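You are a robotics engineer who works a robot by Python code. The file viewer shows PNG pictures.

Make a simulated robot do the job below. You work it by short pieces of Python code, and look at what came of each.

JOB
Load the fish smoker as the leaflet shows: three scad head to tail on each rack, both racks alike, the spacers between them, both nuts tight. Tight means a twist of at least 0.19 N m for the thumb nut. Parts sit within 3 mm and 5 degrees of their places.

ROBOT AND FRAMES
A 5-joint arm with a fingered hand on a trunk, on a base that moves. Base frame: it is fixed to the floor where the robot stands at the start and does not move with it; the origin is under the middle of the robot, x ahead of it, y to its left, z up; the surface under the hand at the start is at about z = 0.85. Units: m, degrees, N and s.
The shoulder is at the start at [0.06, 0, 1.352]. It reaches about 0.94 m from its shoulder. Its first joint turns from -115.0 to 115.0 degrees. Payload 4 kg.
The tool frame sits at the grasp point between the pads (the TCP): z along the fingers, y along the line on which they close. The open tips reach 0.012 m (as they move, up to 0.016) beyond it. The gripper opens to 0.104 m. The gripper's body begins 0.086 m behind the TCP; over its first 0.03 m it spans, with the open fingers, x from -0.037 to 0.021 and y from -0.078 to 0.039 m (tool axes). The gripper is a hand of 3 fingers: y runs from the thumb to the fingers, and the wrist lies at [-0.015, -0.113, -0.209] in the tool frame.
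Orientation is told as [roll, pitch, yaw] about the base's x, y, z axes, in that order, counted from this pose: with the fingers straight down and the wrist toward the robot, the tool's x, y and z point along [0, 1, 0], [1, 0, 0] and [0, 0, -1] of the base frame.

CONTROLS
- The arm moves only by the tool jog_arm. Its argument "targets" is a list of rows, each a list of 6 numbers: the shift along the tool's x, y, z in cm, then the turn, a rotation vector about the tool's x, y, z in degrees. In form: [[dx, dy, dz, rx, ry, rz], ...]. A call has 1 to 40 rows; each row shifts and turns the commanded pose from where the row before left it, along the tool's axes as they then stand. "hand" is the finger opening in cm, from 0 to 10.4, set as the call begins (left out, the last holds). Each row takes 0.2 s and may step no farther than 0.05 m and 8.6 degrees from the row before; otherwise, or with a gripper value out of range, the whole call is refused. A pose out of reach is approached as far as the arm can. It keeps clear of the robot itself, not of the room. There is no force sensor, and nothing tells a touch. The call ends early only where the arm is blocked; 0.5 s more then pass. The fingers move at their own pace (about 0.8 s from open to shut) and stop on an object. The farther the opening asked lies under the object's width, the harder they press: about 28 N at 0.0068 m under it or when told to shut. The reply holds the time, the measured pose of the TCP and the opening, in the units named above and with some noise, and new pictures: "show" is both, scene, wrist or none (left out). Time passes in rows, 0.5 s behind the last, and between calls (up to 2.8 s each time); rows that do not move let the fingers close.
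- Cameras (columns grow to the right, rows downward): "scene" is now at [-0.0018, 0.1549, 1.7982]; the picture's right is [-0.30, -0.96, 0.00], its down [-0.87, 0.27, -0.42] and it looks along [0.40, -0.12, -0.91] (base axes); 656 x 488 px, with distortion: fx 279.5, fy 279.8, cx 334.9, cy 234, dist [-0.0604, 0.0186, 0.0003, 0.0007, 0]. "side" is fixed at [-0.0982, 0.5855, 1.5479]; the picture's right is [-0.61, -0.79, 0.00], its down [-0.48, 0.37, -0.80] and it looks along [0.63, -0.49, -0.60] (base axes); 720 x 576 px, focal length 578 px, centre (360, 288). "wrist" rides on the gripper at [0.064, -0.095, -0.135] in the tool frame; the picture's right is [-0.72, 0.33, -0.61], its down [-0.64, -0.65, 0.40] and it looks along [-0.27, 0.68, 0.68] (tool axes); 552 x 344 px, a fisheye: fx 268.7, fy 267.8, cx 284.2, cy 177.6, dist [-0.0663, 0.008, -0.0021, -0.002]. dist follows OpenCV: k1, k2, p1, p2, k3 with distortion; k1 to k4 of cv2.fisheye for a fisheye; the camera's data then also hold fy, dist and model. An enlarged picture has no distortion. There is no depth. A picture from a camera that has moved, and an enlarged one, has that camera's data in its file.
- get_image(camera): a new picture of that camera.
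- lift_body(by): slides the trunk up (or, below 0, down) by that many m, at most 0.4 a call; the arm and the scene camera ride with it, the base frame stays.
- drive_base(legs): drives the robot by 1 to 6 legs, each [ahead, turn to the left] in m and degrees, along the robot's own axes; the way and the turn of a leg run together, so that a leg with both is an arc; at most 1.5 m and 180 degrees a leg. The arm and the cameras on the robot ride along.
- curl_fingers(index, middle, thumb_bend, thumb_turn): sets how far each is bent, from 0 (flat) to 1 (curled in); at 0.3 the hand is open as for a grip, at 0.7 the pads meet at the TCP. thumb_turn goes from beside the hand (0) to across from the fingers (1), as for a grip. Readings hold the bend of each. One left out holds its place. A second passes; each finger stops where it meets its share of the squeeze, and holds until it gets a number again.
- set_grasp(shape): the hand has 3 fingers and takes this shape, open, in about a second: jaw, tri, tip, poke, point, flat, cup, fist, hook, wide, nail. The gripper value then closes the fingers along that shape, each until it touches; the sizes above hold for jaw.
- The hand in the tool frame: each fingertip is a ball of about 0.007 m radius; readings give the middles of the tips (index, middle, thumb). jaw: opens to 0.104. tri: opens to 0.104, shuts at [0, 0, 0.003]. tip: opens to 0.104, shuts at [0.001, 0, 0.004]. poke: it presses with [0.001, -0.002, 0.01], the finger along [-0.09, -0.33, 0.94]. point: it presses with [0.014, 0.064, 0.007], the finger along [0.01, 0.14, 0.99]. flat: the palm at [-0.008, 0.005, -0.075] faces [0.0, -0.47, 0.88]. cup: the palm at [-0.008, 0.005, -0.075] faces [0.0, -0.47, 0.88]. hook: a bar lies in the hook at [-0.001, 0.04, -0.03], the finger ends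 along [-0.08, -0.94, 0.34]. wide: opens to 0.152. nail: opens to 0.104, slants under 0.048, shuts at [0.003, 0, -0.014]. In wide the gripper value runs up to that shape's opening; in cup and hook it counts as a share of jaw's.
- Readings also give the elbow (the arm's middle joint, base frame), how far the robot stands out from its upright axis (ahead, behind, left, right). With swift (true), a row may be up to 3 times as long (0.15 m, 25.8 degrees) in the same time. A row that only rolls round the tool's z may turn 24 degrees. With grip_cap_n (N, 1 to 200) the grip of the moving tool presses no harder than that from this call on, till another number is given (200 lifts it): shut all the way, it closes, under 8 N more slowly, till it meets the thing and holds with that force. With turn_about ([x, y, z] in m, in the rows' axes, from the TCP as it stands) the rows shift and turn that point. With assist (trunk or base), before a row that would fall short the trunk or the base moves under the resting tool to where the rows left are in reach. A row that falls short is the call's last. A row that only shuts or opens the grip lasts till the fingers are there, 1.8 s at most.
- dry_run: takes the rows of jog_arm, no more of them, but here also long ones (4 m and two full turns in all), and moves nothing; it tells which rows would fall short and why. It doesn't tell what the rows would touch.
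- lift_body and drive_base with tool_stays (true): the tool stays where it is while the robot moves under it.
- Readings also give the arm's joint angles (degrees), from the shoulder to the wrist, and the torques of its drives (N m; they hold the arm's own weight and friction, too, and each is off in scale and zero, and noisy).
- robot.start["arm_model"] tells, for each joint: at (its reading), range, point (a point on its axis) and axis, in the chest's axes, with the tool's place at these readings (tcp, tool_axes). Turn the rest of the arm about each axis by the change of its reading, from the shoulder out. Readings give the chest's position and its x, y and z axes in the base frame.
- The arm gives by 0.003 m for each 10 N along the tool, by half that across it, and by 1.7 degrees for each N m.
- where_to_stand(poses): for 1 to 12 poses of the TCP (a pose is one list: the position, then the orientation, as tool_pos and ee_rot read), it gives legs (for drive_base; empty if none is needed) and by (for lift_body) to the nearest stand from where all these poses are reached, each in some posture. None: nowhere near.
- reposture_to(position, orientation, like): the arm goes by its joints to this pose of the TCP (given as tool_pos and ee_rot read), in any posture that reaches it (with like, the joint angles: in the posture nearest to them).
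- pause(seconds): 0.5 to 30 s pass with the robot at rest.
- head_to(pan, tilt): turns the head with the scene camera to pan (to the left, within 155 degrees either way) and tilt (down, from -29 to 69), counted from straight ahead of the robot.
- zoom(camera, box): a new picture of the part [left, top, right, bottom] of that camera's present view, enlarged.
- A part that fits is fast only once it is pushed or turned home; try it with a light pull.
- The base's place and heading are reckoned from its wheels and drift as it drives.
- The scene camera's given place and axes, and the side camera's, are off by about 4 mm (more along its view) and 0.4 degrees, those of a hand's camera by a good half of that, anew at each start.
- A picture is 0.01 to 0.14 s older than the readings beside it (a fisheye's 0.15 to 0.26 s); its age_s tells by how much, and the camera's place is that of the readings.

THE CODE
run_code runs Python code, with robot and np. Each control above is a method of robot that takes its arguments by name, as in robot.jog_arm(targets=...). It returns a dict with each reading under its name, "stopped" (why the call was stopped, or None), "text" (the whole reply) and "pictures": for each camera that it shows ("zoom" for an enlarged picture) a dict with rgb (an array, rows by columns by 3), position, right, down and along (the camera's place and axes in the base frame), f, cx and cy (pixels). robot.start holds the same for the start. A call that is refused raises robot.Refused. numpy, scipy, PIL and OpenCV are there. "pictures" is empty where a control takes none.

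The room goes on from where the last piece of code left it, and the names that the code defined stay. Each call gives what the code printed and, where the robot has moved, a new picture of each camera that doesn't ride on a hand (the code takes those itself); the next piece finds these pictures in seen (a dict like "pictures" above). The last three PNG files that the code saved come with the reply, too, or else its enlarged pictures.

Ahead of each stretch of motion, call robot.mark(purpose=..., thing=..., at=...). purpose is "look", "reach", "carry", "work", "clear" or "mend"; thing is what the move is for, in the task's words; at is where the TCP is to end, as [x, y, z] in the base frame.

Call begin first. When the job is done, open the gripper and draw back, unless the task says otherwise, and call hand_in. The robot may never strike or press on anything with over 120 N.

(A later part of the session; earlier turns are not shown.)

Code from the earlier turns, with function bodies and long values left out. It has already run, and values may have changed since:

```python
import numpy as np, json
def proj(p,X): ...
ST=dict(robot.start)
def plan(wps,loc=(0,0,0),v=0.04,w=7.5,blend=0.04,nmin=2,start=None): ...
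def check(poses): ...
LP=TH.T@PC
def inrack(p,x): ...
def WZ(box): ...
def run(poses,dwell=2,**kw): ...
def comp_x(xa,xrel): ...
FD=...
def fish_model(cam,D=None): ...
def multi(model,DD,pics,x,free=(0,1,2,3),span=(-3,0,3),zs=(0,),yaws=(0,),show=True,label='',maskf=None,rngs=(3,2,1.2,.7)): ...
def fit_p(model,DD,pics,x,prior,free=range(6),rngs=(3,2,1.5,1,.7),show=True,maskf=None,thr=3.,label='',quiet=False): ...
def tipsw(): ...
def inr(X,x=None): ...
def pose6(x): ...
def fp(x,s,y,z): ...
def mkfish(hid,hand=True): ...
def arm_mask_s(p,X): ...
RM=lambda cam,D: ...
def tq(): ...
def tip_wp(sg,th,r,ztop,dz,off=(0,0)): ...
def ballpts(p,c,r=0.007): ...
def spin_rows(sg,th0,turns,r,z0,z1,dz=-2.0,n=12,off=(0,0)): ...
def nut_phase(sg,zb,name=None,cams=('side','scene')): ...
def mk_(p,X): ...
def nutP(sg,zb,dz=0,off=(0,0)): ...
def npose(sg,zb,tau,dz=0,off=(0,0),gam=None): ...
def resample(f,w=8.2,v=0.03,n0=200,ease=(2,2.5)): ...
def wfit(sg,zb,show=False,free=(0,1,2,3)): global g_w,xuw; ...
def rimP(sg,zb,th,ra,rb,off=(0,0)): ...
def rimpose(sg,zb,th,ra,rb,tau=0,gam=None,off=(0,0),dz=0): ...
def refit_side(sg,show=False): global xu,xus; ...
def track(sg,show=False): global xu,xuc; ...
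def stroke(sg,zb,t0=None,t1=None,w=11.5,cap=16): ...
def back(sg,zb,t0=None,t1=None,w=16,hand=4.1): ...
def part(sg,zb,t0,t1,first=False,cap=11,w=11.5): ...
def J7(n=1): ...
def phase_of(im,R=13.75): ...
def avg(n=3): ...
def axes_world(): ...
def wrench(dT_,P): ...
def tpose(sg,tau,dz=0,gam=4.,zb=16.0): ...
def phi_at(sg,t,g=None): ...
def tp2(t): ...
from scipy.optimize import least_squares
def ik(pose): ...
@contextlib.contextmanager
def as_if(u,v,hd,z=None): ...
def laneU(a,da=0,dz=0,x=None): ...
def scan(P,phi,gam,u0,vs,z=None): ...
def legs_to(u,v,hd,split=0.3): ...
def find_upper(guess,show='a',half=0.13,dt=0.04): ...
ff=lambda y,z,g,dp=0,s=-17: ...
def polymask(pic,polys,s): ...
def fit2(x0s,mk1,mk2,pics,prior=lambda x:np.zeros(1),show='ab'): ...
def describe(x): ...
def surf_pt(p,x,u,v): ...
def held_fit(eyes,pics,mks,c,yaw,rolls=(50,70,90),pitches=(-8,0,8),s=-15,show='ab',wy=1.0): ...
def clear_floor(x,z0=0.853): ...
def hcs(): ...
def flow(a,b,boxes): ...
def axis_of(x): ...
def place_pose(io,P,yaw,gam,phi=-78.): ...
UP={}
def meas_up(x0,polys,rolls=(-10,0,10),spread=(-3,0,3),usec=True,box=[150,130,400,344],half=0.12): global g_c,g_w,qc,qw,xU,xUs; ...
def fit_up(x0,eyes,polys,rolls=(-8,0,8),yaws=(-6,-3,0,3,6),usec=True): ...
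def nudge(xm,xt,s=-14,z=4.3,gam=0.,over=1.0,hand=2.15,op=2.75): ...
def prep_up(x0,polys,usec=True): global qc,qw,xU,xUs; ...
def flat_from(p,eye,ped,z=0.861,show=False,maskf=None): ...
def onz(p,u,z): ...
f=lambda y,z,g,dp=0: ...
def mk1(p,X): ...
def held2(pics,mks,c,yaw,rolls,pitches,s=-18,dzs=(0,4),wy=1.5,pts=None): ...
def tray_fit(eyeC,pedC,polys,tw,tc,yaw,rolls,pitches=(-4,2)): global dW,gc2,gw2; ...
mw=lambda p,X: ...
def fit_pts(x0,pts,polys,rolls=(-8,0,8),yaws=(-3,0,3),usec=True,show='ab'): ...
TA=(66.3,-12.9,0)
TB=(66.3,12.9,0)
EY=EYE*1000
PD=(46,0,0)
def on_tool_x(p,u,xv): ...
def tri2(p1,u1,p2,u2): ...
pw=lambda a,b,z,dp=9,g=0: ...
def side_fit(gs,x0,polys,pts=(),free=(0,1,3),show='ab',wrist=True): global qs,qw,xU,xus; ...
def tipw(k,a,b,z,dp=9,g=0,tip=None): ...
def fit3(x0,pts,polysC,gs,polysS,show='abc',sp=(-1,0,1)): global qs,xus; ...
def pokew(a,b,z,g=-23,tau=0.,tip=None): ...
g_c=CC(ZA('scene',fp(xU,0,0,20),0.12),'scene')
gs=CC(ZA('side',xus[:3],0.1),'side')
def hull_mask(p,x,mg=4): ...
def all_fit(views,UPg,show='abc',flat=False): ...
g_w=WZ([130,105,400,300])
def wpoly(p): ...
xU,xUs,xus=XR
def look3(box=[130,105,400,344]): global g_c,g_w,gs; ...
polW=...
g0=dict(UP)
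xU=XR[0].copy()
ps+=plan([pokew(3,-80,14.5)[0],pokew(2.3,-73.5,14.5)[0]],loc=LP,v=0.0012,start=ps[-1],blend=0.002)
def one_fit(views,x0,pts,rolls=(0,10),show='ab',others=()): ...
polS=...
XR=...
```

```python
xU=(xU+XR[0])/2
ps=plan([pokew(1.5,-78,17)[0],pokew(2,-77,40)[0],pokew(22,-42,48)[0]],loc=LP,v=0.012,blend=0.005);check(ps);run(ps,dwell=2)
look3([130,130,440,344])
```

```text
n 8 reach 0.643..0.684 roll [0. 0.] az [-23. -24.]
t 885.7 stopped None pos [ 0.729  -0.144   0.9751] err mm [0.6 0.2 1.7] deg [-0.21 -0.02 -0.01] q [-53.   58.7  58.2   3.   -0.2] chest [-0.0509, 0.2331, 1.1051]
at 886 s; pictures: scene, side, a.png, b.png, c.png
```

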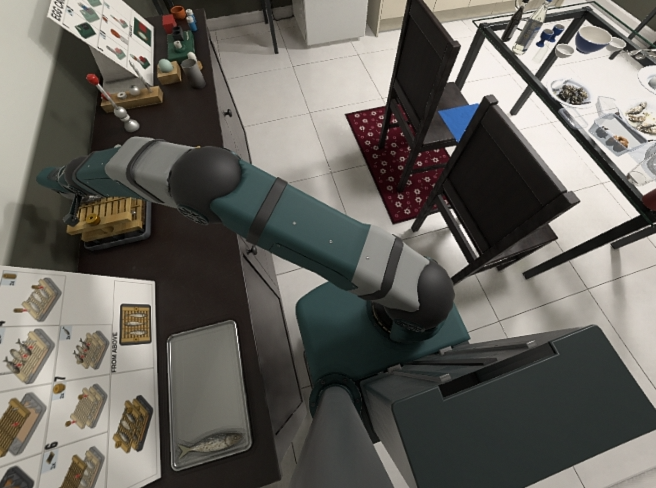

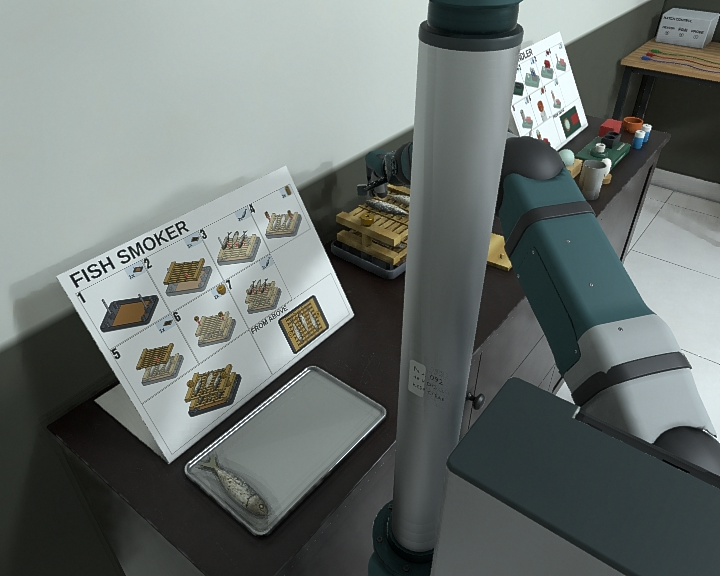

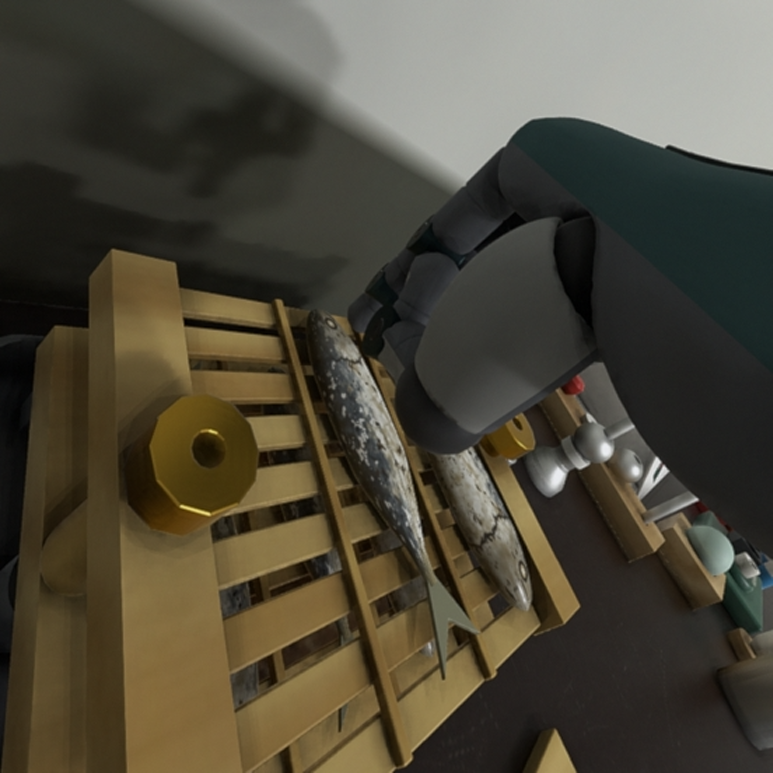

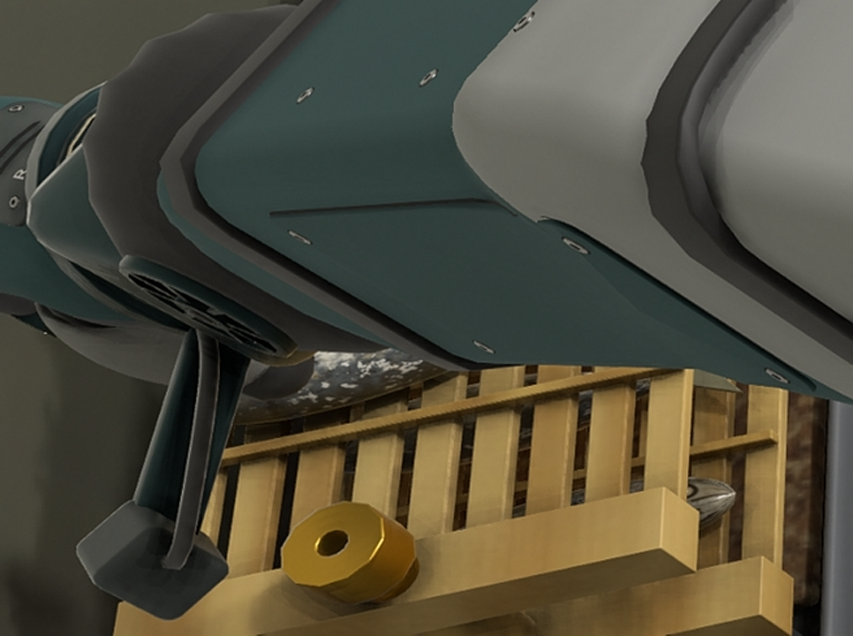

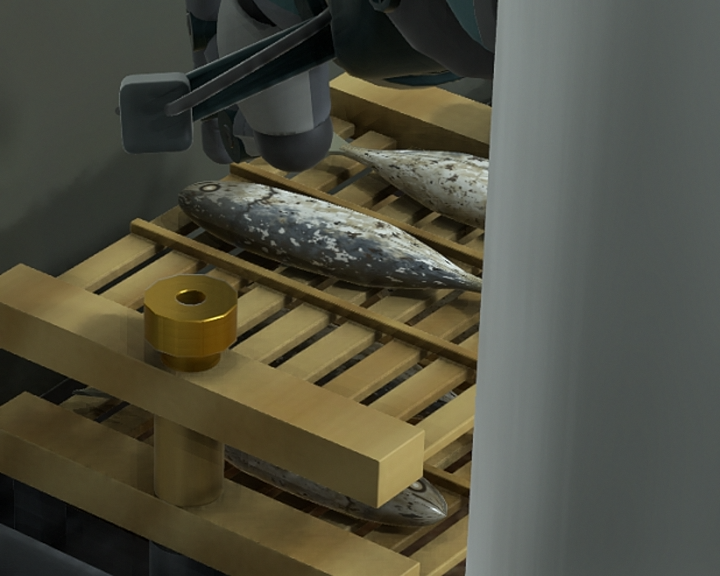

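```python
polW=[[[345,305],[355,340],[385,365],[397,420],[440,458],[490,440],[600,365],[773,560],[773,150],[530,110],[470,190]]]
polS=[[[115,70],[118,155],[200,155],[220,168],[290,175],[335,150],[335,80],[490,85],[462,576],[720,576],[720,0],[180,0]]]
xm,XR=one_fit([(g_w,xU,polW,1.4,(0,1,2,3)),(gs,xus,polS,1.,(0,1,3))],np.array([0.001,-0.002,0.014,96,0,0]),[(0,TB,(482,632)),(0,TA,(444,681)),(0,EY,(331,323)),(1,EY,(208,187))],others=[UP[-50]]);print(inr(tipsw(),XR[0])[0],[np.round(1000*fp(xm,*X),1) for X in((-66,0,0),(-18,0,0),TA,TB)])
```

```text
rack 1231 [   0.6941   -0.1731    0.9238 -258.6916    0.       -0.    ] n [149] med 0.16 score 89 {}
rack 923 [  0.7209  -0.1317   0.9265 103.137   -0.       0.    ] n [119] med 0.15 score 79 {}
84 [ 0.6 -2.6 14.7] [97.5  2.5  0.8]
84 [ 0.7 -2.3 14.5] [98.2  3.8  1.2]
84 [ 0.6 -2.6 14.7] [97.5  2.6  0.8]
83 [ 0.7 -2.5 14.6] [97.7  3.   0.8]
83 [ 0.7 -2.5 14.6] [97.7  3.   0.8]
fish [ 0.0007 -0.0025  0.0147 97.8032  2.9645  0.9792] n [103, 62] med 0.23 score 82
[ 21.9 -42.1  48. ] [array([  9.7, -67.9,  15.8]), array([  3.2, -20.3,  15. ]), array([ 4.4, 64.9, 12.9]), array([-21.1,  61.4,  14.2])]
at 886 s; pictures: a.png, b.png
```

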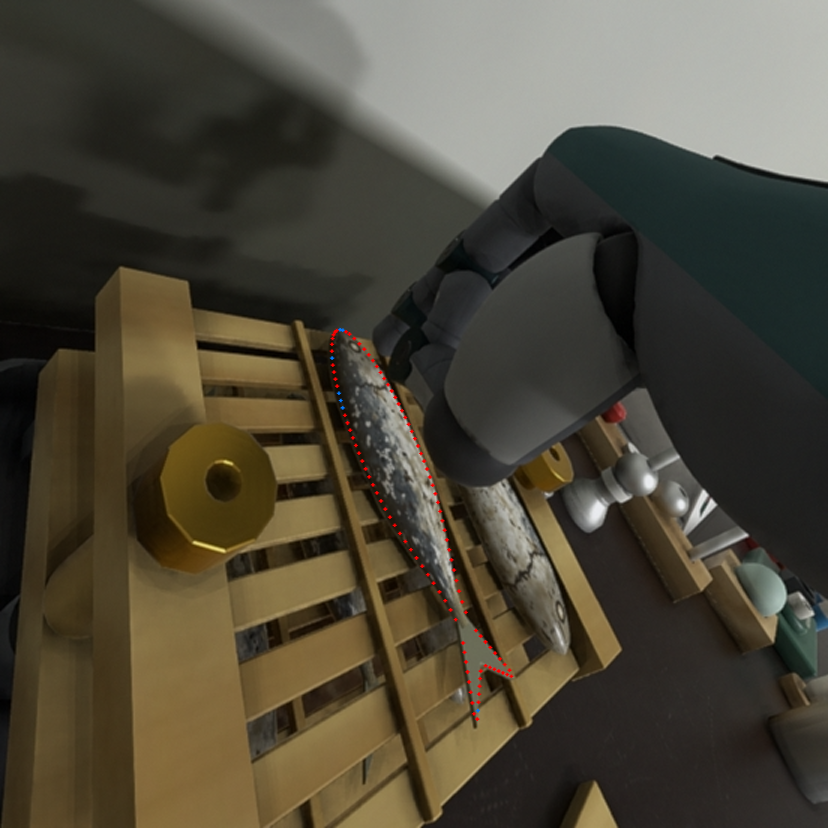

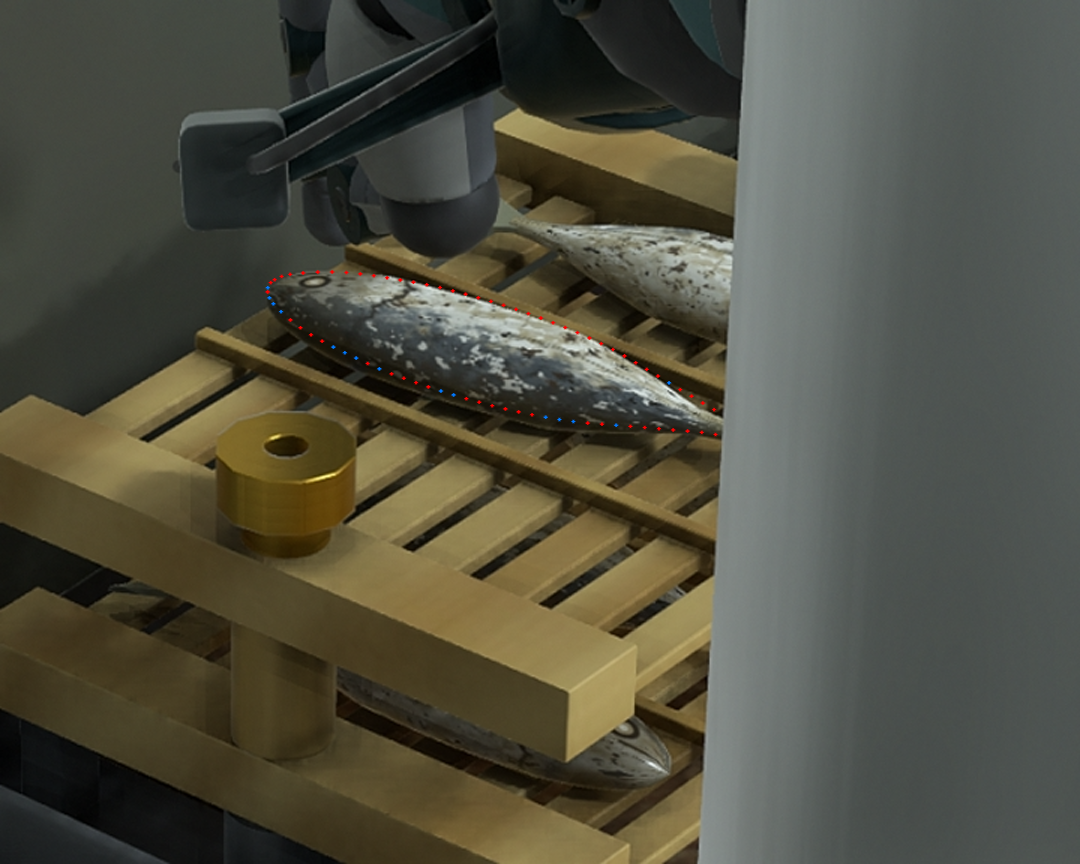

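```python
xU=XR[0].copy();UP[0]=xm
robot.mark(purpose='mend',thing='scad in the middle lane of the upper rack',at=[float(a) for a in fp(xU,18,-27,20)])
ps=plan([pokew(26,-30,30)[0],pokew(25.5,-29,20)[0]],loc=LP,v=0.008,blend=0.004);ps+=plan([pokew(22,-28,20)[0],pokew(17.8,-26.5,20)[0]],loc=LP,v=0.0012,start=ps[-1],blend=0.002)
check(ps);run(ps,dwell=1)
ps=plan([pokew(22,-27,24)[0],pokew(20,-40,42)[0],pokew(2,-82,42)[0]],loc=LP,v=0.012,blend=0.005);run(ps,dwell=2)
look3([130,130,440,344])
```

```text
n 15 reach 0.630..0.641 roll [-0.  0.] az [-24. -25.]
t 889.0 stopped None pos [ 0.7134 -0.1503  0.9455] err mm [-0.5  0.9  0.1] deg [-0.13  0.17 -0.06] q [-52.2  58.9  62.4  -1.3  -0.2] chest [-0.0509, 0.2331, 1.1051]
t 891.1 stopped None pos [ 0.7708 -0.1563  0.9696] err mm [-0.6 -0.4  2.2] deg [-0.03 -0.31 -0.23] q [-53.4  72.1  32.9  14.8   0.1] chest [-0.0509, 0.2332, 1.1051]
at 891 s; pictures: scene, side, a.png, b.png, c.png
```

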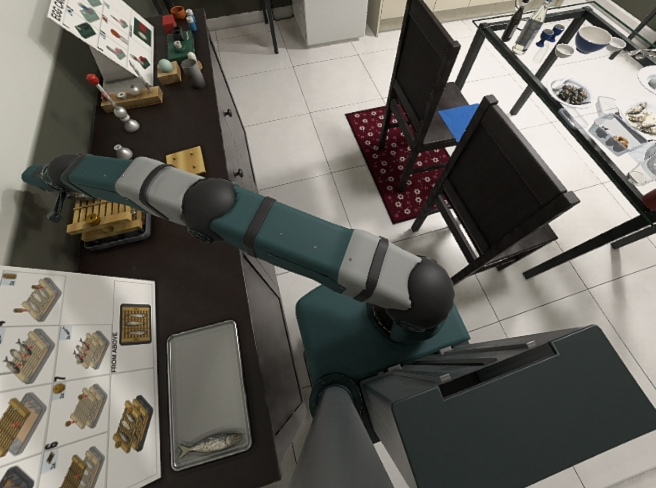

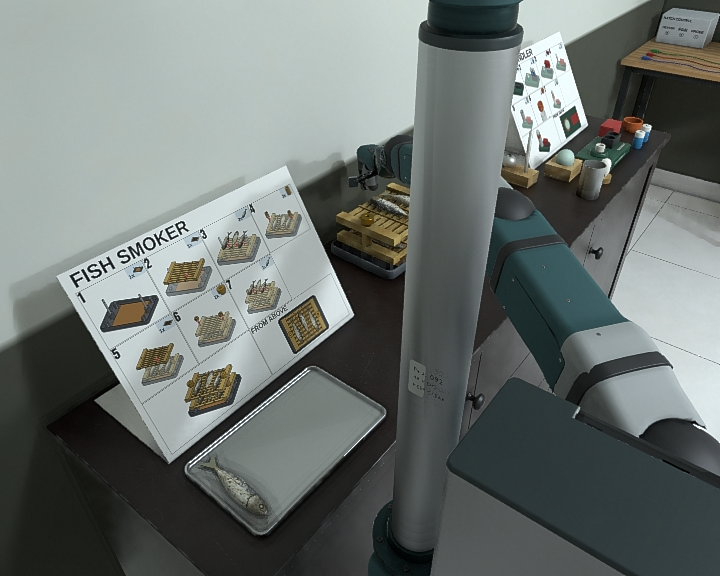

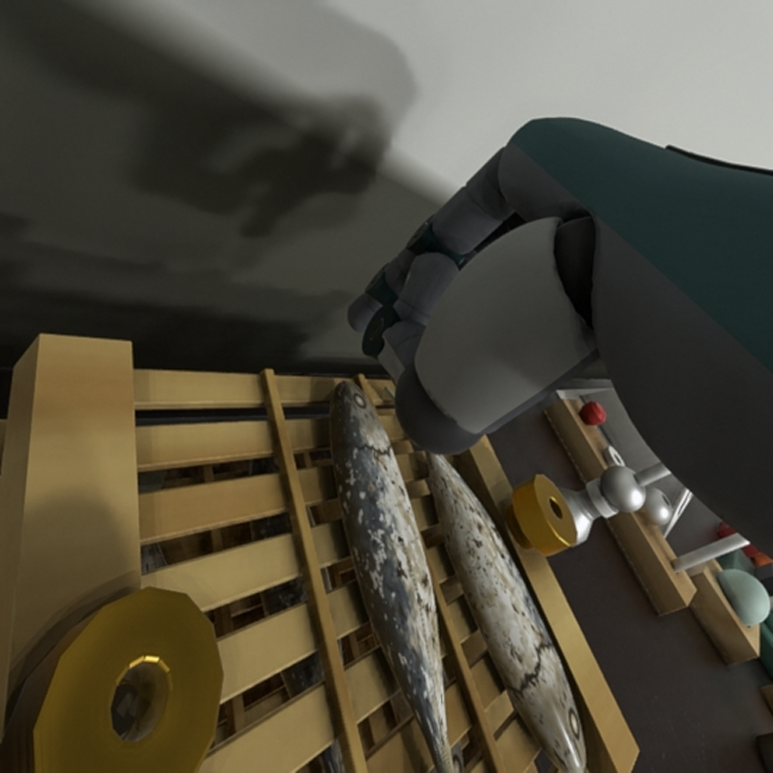

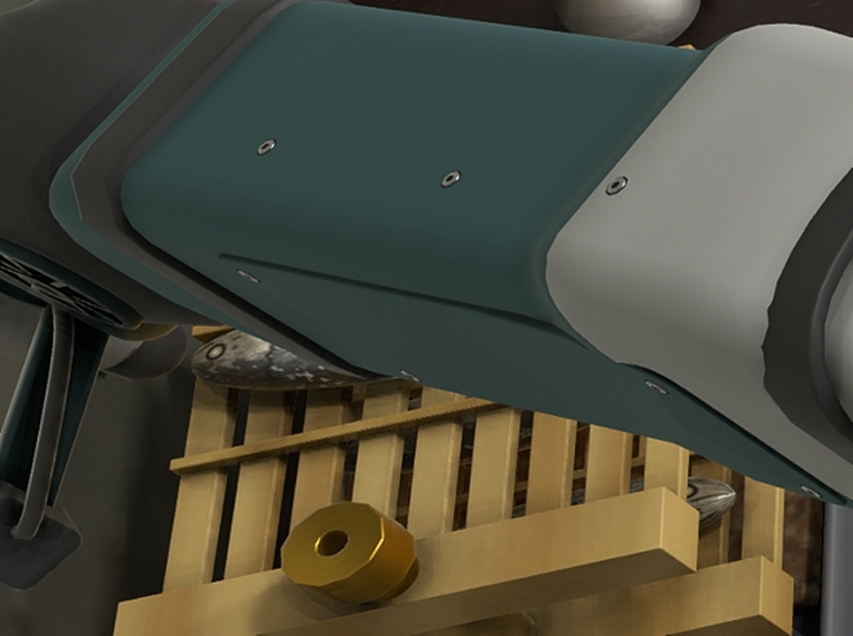

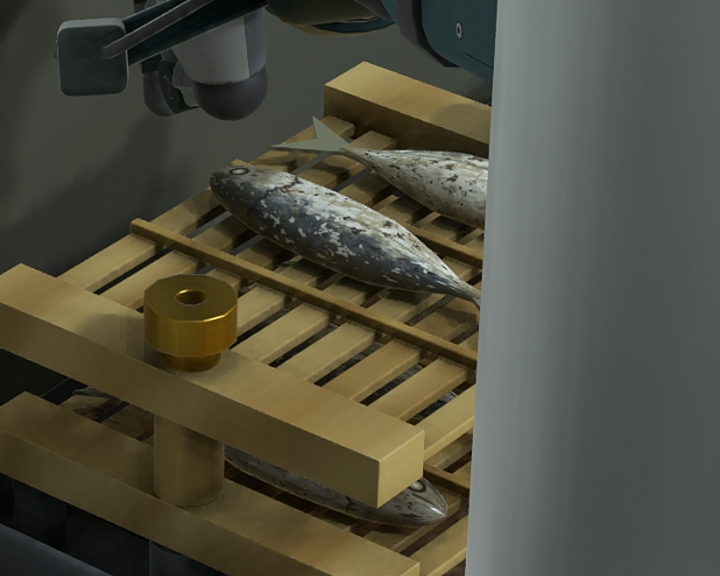

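```python
polS=[[[50,10],[55,100],[140,100],[160,120],[240,125],[270,95],[270,25],[400,30],[490,85],[462,576],[720,576],[720,0],[130,0]]]
polC=[[[0,0],[0,600],[90,560],[110,380],[190,370],[190,325],[235,328],[350,380],[430,390],[690,455],[853,510],[853,0]]]
xm,XR=one_fit([(g_w,xU,polW,1.4,(0,1,2,3)),(gs,xus,polS,1.,(0,1,3)),(g_c,xUs,polC,1.3,(0,1,3))],np.array([-0.001,-0.001,0.014,86,0,0]),[(0,EY,(359,401)),(1,EY,(238,171)),(2,EY,(216,351))],others=[UP[-50]],show='abc');print(inr(tipsw(),XR[0])[0],[np.round(1000*fp(xm,*X),1) for X in((-66,0,0),(-18,0,0),TA,TB)])
```

```text
rack 1123 [   0.6959   -0.1727    0.9231 -258.8219    0.       -0.    ] n [131] med 0.14 score 85 {}
rack 1012 [  0.7208  -0.1317   0.9265 103.0784  -0.       0.    ] n [131] med 0.14 score 85 {}
rack 900 [   0.6968   -0.1709    0.9253 -258.8013    0.       -0.    ] n [109] med 0.19 score 66 {}
91 [-2.1 -2.  14.1] [84.8  3.5  1. ]
90 [-2.1 -2.  14.2] [84.6  3.5  0.9]
90 [-1.2 -1.8 14.2] [83.9  7.5  1.1]
90 [-2.1 -2.  14.2] [84.6  3.5  0.9]
90 [-2.1 -2.  14.1] [84.7  3.7  1. ]
fish [-0.0021 -0.002   0.0141 84.7447  3.7131  0.9828] n [75, 59, 22] med 0.19 score 89
[  2.2 -80.2  42.7] [array([ -8.1, -67.7,  15.2]), array([ -3.8, -19.9,  14.4]), array([16.7, 62.8, 12.1]), array([-8.9, 65.2, 13.8])]
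at 891 s; pictures: a.png, b.png, c.png
```

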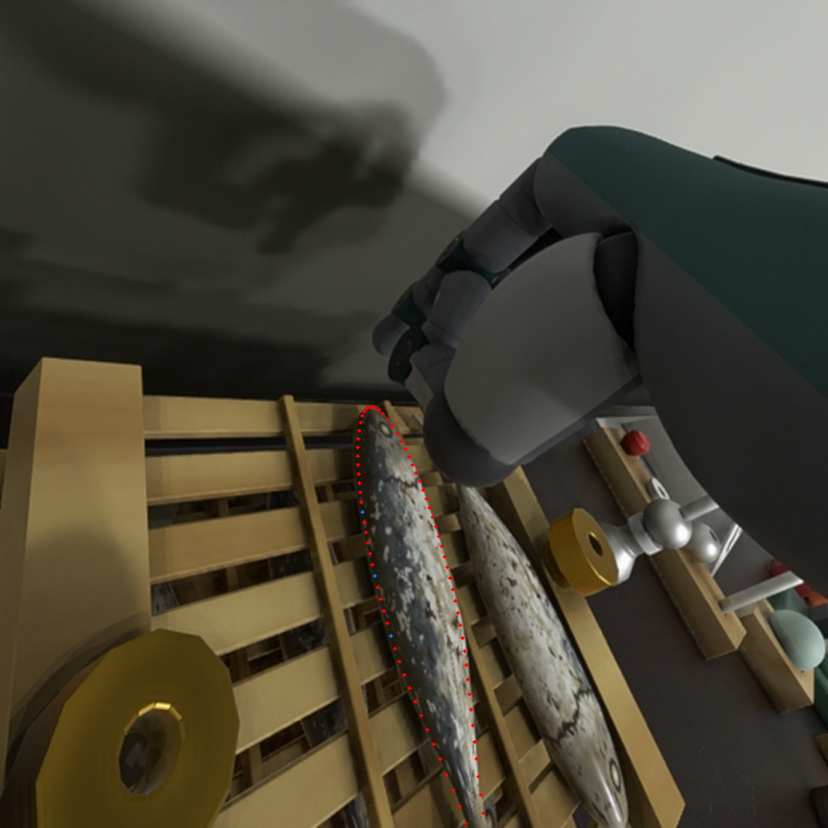

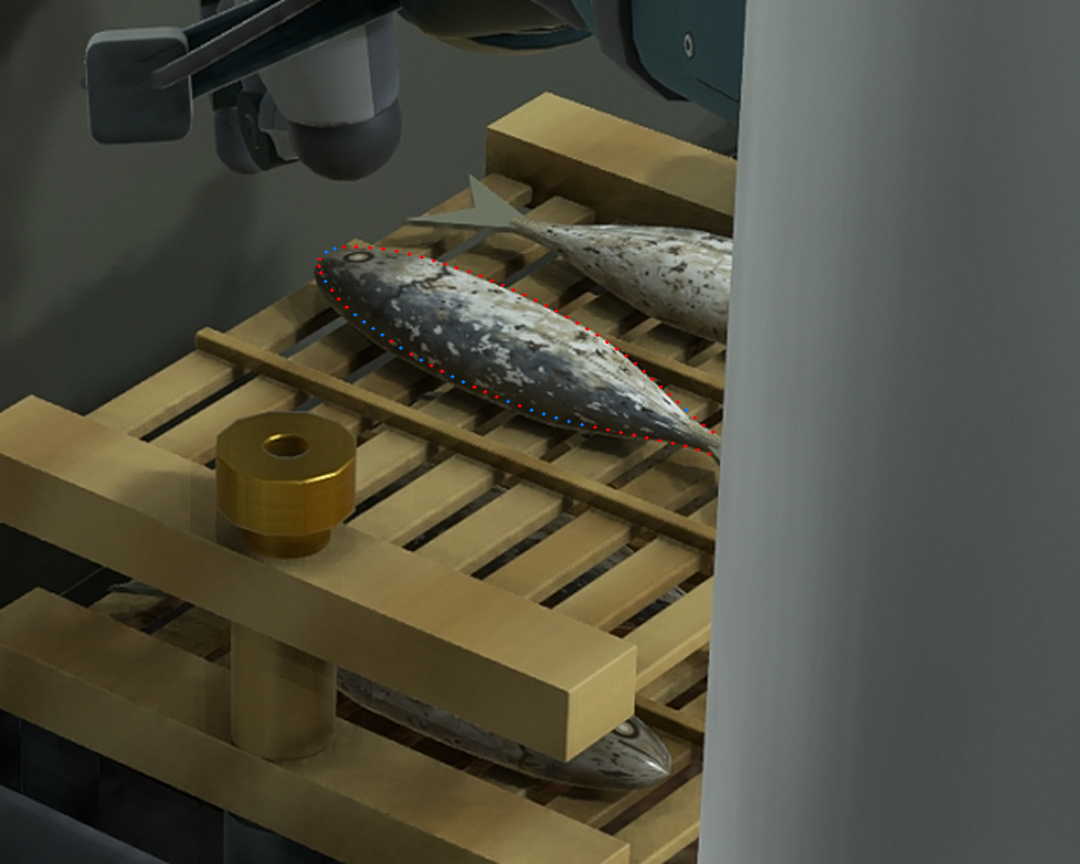

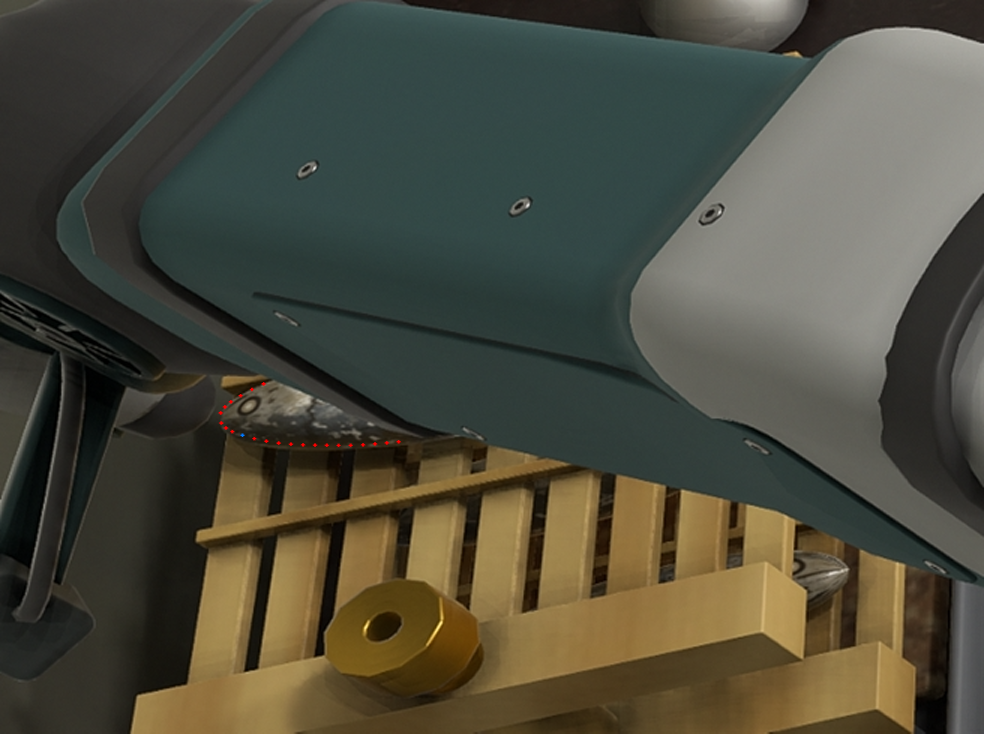

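```python
UP[0]=xm;xU=(xU+XR[0])/2
robot.mark(purpose='mend',thing='scad in the middle lane of the upper rack',at=[float(a) for a in fp(xU,-18,-24,21)])
ps=plan([pokew(-26,-30,40)[0],pokew(-26,-25,21)[0]],loc=LP,v=0.012,blend=0.008);check(ps);run(ps,dwell=2)
look3([130,130,440,344])
```

```text
n 9 reach 0.658..0.685 roll [-0.  0.] az [-23. -27.]
t 893.4 stopped None pos [ 0.7207 -0.1927  0.9482] err mm [-1.2  1.5  2.1] deg [-0.08  0.04  0.02] q [-49.8  64.2  51.9   3.7  -0.2] chest [-0.0509, 0.2331, 1.1051]
at 893 s; pictures: scene, side, a.png, b.png, c.png
```

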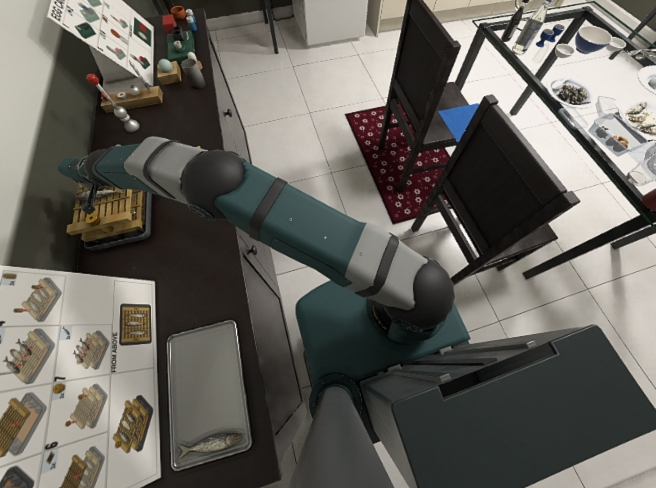

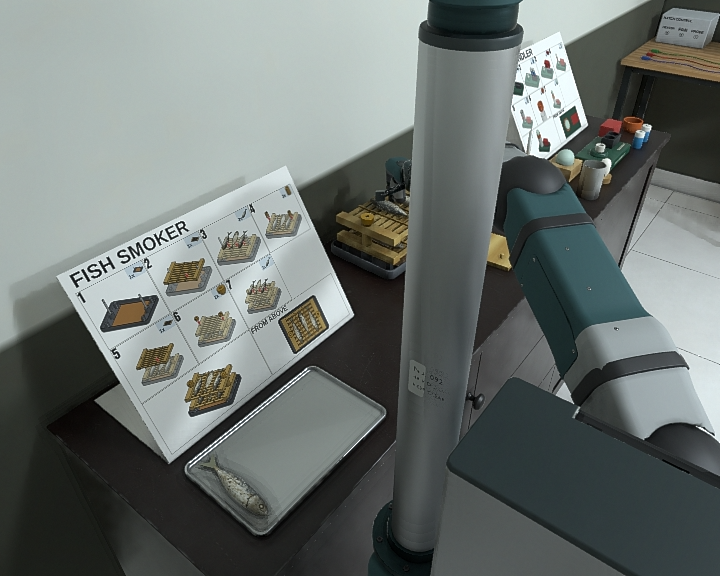

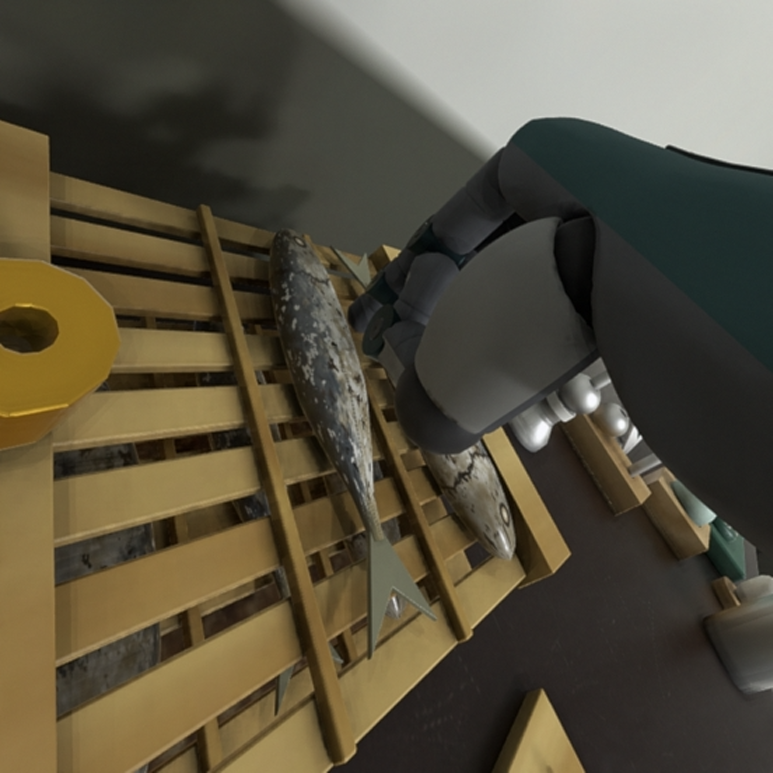

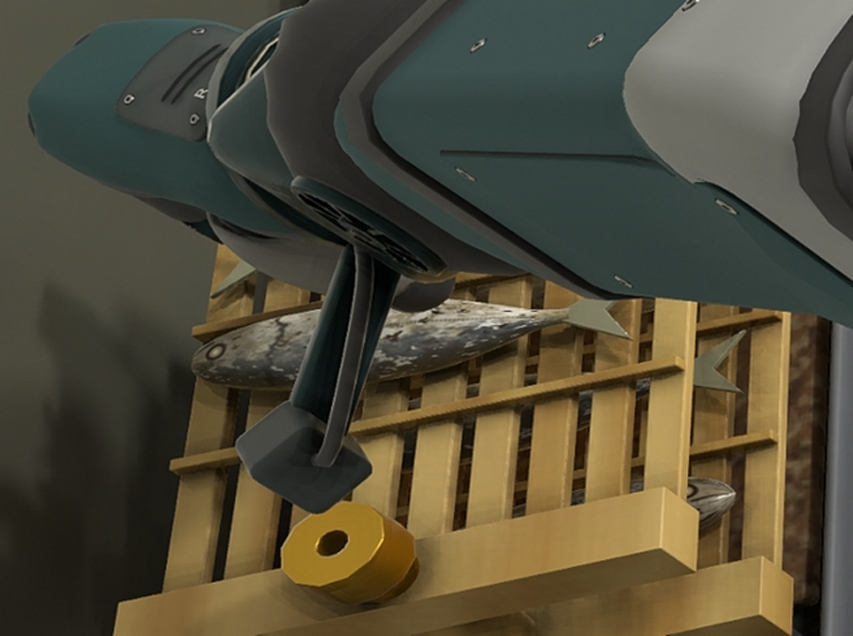

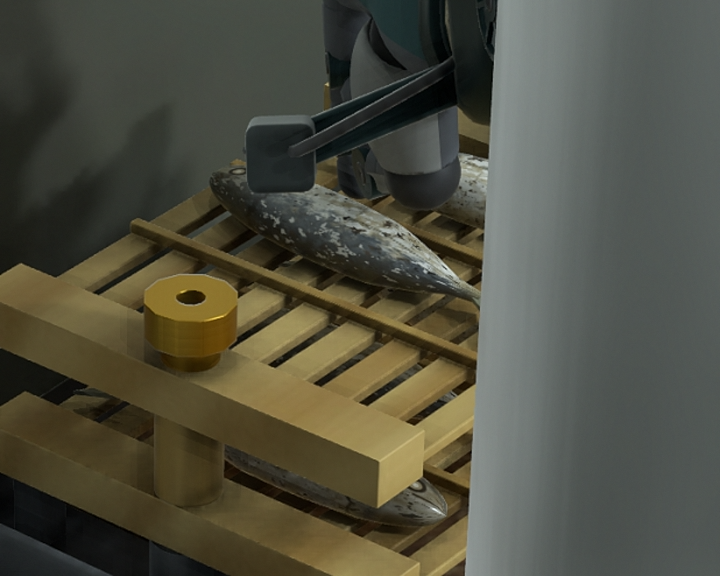

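```python
polS=[[[243,112],[245,197],[315,197],[335,195],[420,212],[462,190],[490,160],[462,576],[720,576],[720,0],[320,0],[320,112]]]
polC=[[[0,0],[0,130],[215,245],[325,295],[290,405],[232,440],[245,480],[320,515],[375,470],[352,435],[395,315],[450,305],[460,275],[530,275],[600,302],[700,305],[853,330],[853,0]]]
VW=lambda:[(g_w,xU,polW,1.4,(0,1,2,3)),(gs,xus,polS,1.,(0,1,3)),(g_c,xUs,polC,1.3,(0,1,3))]
xm,XR=one_fit(VW(),xm,[(0,TA,(369,660)),(0,TB,(437,620)),(2,TA,(632,339))],others=[UP[-50]],show='abc',rolls=(-5,3,11));print(inr(tipsw(),XR[0])[0],[np.round(1000*fp(xm,*X),1) for X in((-66,0,0),(-18,0,0),TA,TB)])
```

```text
rack 1257 [   0.695    -0.1734    0.9232 -258.676     0.       -0.    ] n [132] med 0.13 score 92 {}
rack 861 [  0.7209  -0.1318   0.9265 103.0516  -0.       0.    ] n [113] med 0.15 score 78 {}
rack 929 [   0.6965   -0.1709    0.9253 -258.8328    0.       -0.    ] n [119] med 0.18 score 72 {}
144 [-1.2 -2.2 13.7] [85.   1.  -0.9]
143 [-1.2 -2.2 13.6] [85.   1.  -0.9]
143 [-1.1 -2.2 13.9] [85.1  1.2 -0.6]
142 [-1.1 -2.3 13.9] [85.1  1.3 -0.6]
142 [-1.2 -2.2 13.7] [85.   1.1 -0.9]
fish [-0.0012 -0.0022  0.0137 85.0273  0.8525 -0.8272] n [104, 65, 74] med 0.18 score 144
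[-25.5 -25.   21.2] [array([ -6.9, -67.9,  12.8]), array([ -2.8, -20.1,  13.5]), array([17.4, 62.7, 14.5]), array([-8.3, 65. , 14.9])]
at 893 s; pictures: a.png, b.png, c.png
```

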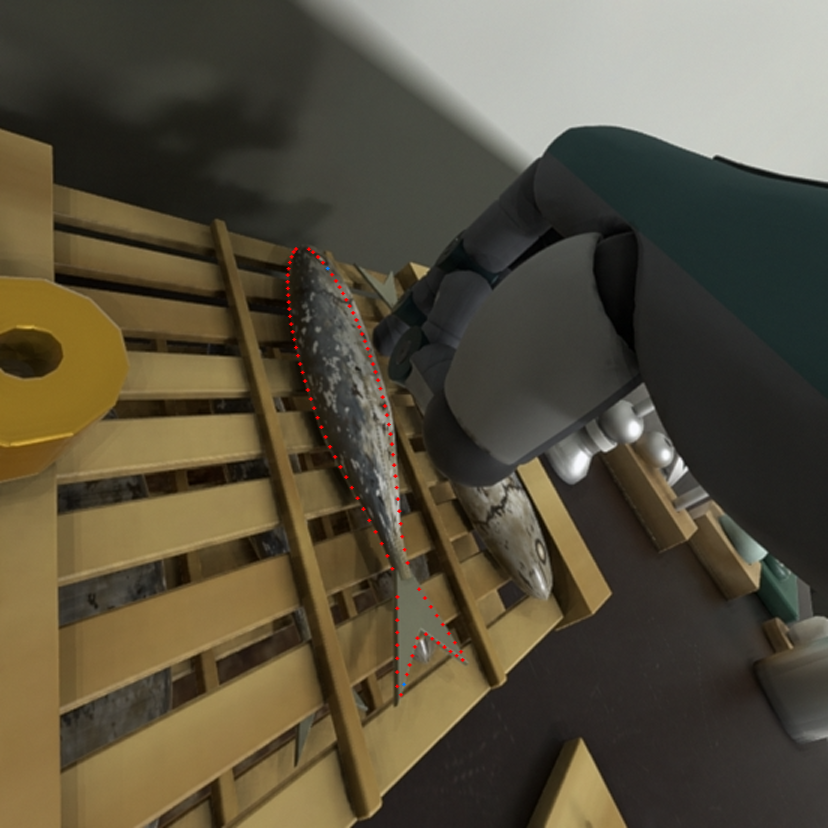

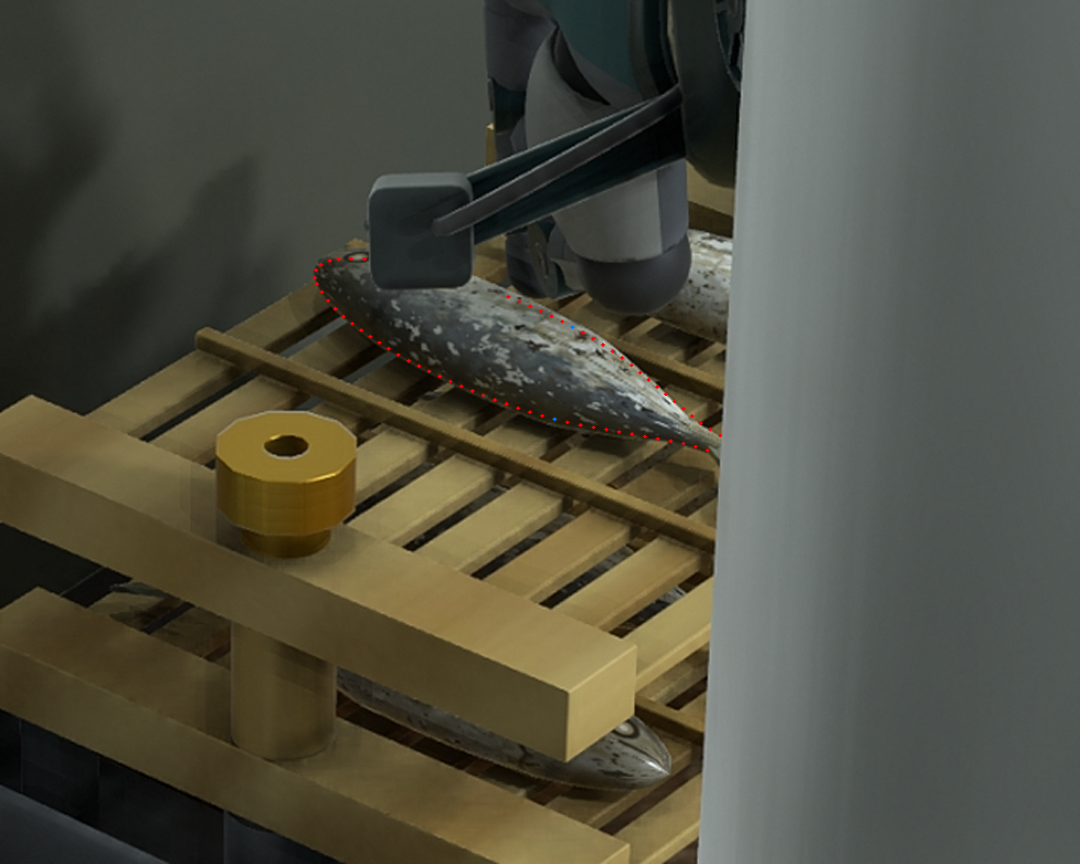

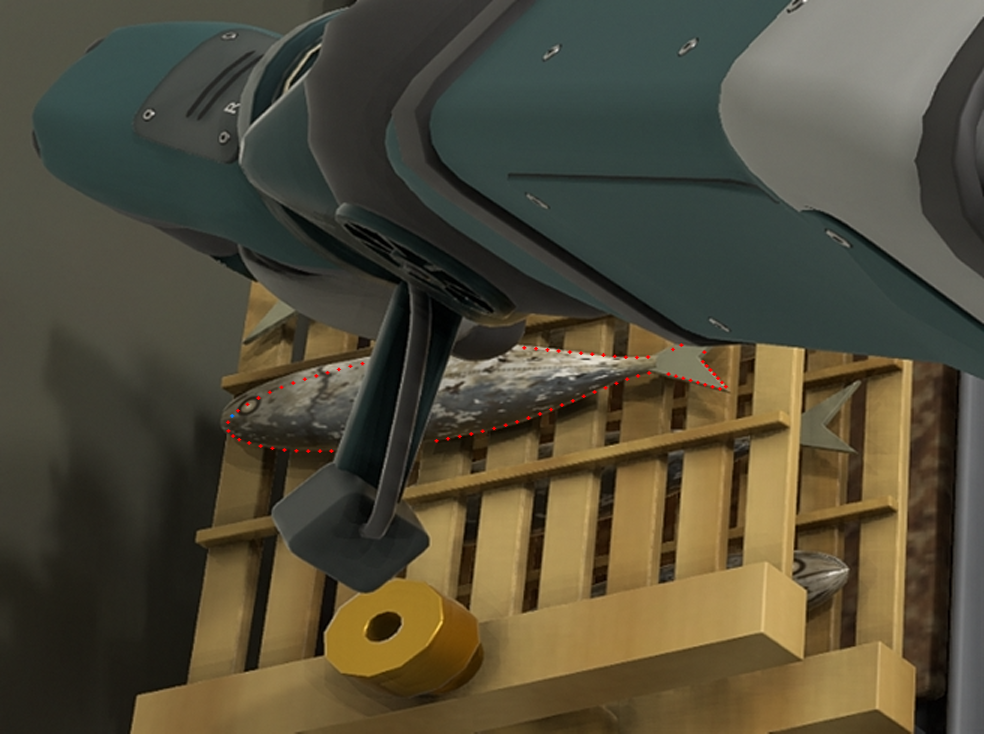

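```python
xU=XR[0].copy();UP[0]=xm
def quick(x0,yaws=(-2,0,2,4,6),das=(0,1.5),box=[130,130,440,344],pol=None,others=None):
    global g_w
    g_w=WZ(box);pol=pol or polW;others=[UP[-50]] if others is None else others
    m1=polymask(g_w,pol,1.4);m2=mkfish([comp_x(xU,h) for h in [x0]+others],hand=False)
    xr_=multi(RM,{},[g_w],xU,free=(0,1,2,3),span=(-1,0,1),maskf=lambda p,X:m1(p,X)&m2(p,X),show=False,rngs=(2,1.2,.7),label='rack');q=inrack(g_w,xr_);mk=polymask(q,pol,1.4)
    prior=lambda x:np.r_[(x[2]*1000-13.9)/0.3,(x[5]+0.3)/1,x[4]/6];res=[]
    for dy in yaws:
        for da in das:
            x=np.array(x0,float);B=fp(x,-18,0,0);x[3]+=dy;x[:3]+=B-fp(x,-18,0,0)+[da/1e3,0,0]
            try: res.append(fit_p(fish_model,FD,[q],x,prior,maskf=mk,show=False,quiet=True,rngs=(2,1.2,.7)))
            except Exception as e: pass
    res.sort(key=lambda a:-a[1])
    for x,s_ in res[:2]: print(round(s_),np.round(x[:3]*1000,1),np.round(x[3:],1))
    x=fit_p(fish_model,FD,[q],res[0][0],prior,maskf=mk,rngs=(.7,),show='a',quiet=True)[0];print('tip',inr(tipsw(),xr_)[0]);return x
x_0=quick(xm,yaws=(-1,1),das=(0,))
run(plan([pokew(-20.5,-24.2,20.8)[0]],loc=LP,v=0.0015),dwell=2)
x_1=quick(x_0)
```

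```text
rack 1259 [   0.695    -0.1734    0.9232 -258.6773    0.       -0.    ] n [130] med 0.13 score 89 {}
65 [-1.4 -1.8 13.9] [85.1  2.6 -0.5]
62 [-1.4 -1.8 13.9] [85.1  3.1 -0.5]
tip [-25.5 -25.   21.2]
t 895.1 stopped None pos [ 0.7208 -0.1881  0.948 ] err mm [0.7 1.4 2.4] deg [-0.08  0.04 -0.12] q [-50.   63.7  53.1   3.1  -0.1] chest [-0.0508, 0.2331, 1.1051]
rack 1304 [   0.694    -0.1729    0.9234 -258.5753    0.       -0.    ] n [134] med 0.11 score 94 {}
59 [-1.3 -1.7 13.9] [85.2  3.2 -0.6]
59 [-1.3 -1.8 13.9] [85.2  3.3 -0.6]
tip [-21.3 -25.1  20.7]
at 895 s; pictures: scene, side, a.png
```

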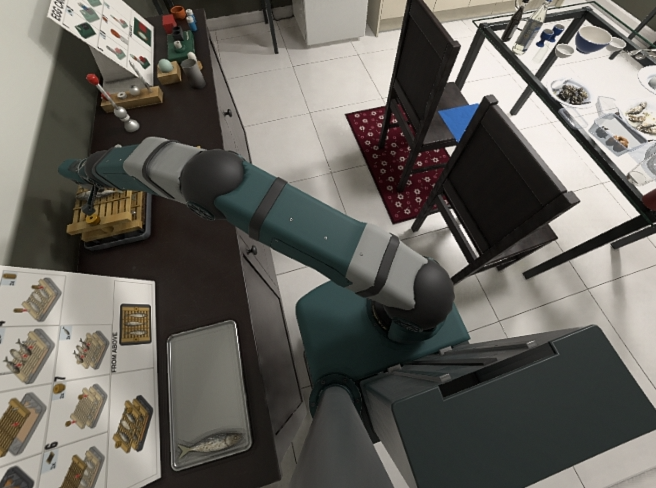

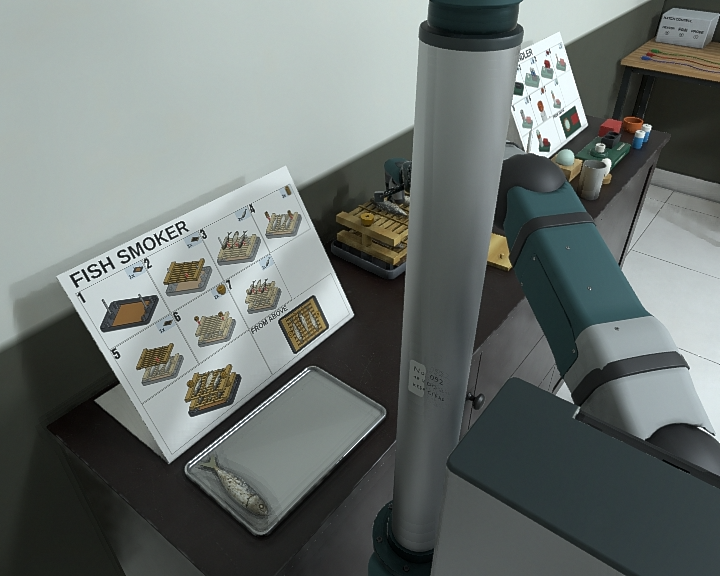

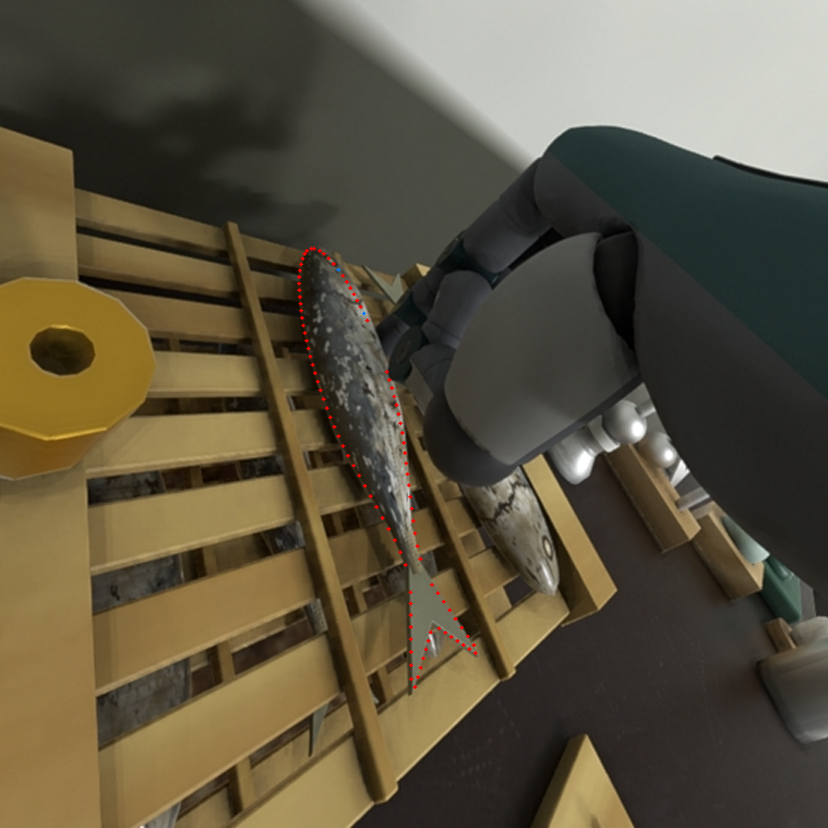

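```python
run(plan([pokew(-17.4,-22.6,20.8)[0]],loc=LP,v=0.001),dwell=2)
x_2=quick(x_1)
```

```text
t 896.8 stopped None pos [ 0.718  -0.1871  0.9463] err mm [ 0.1 -0.4  0.7] deg [-0.    0.   -0.18] q [-50.1  62.9  54.7   2.3   0. ] chest [-0.0508, 0.2331, 1.1051]
rack 1265 [   0.6943   -0.1726    0.9241 -258.5201    0.       -0.    ] n [128] med 0.11 score 91 {}
58 [ 0.7 -1.2 13.9] [86.6  4.1 -0.5]
58 [ 0.7 -1.3 13.9] [86.5  3.6 -0.6]
tip [-18.4 -23.1  20. ]
at 897 s; pictures: scene, side, a.png
```

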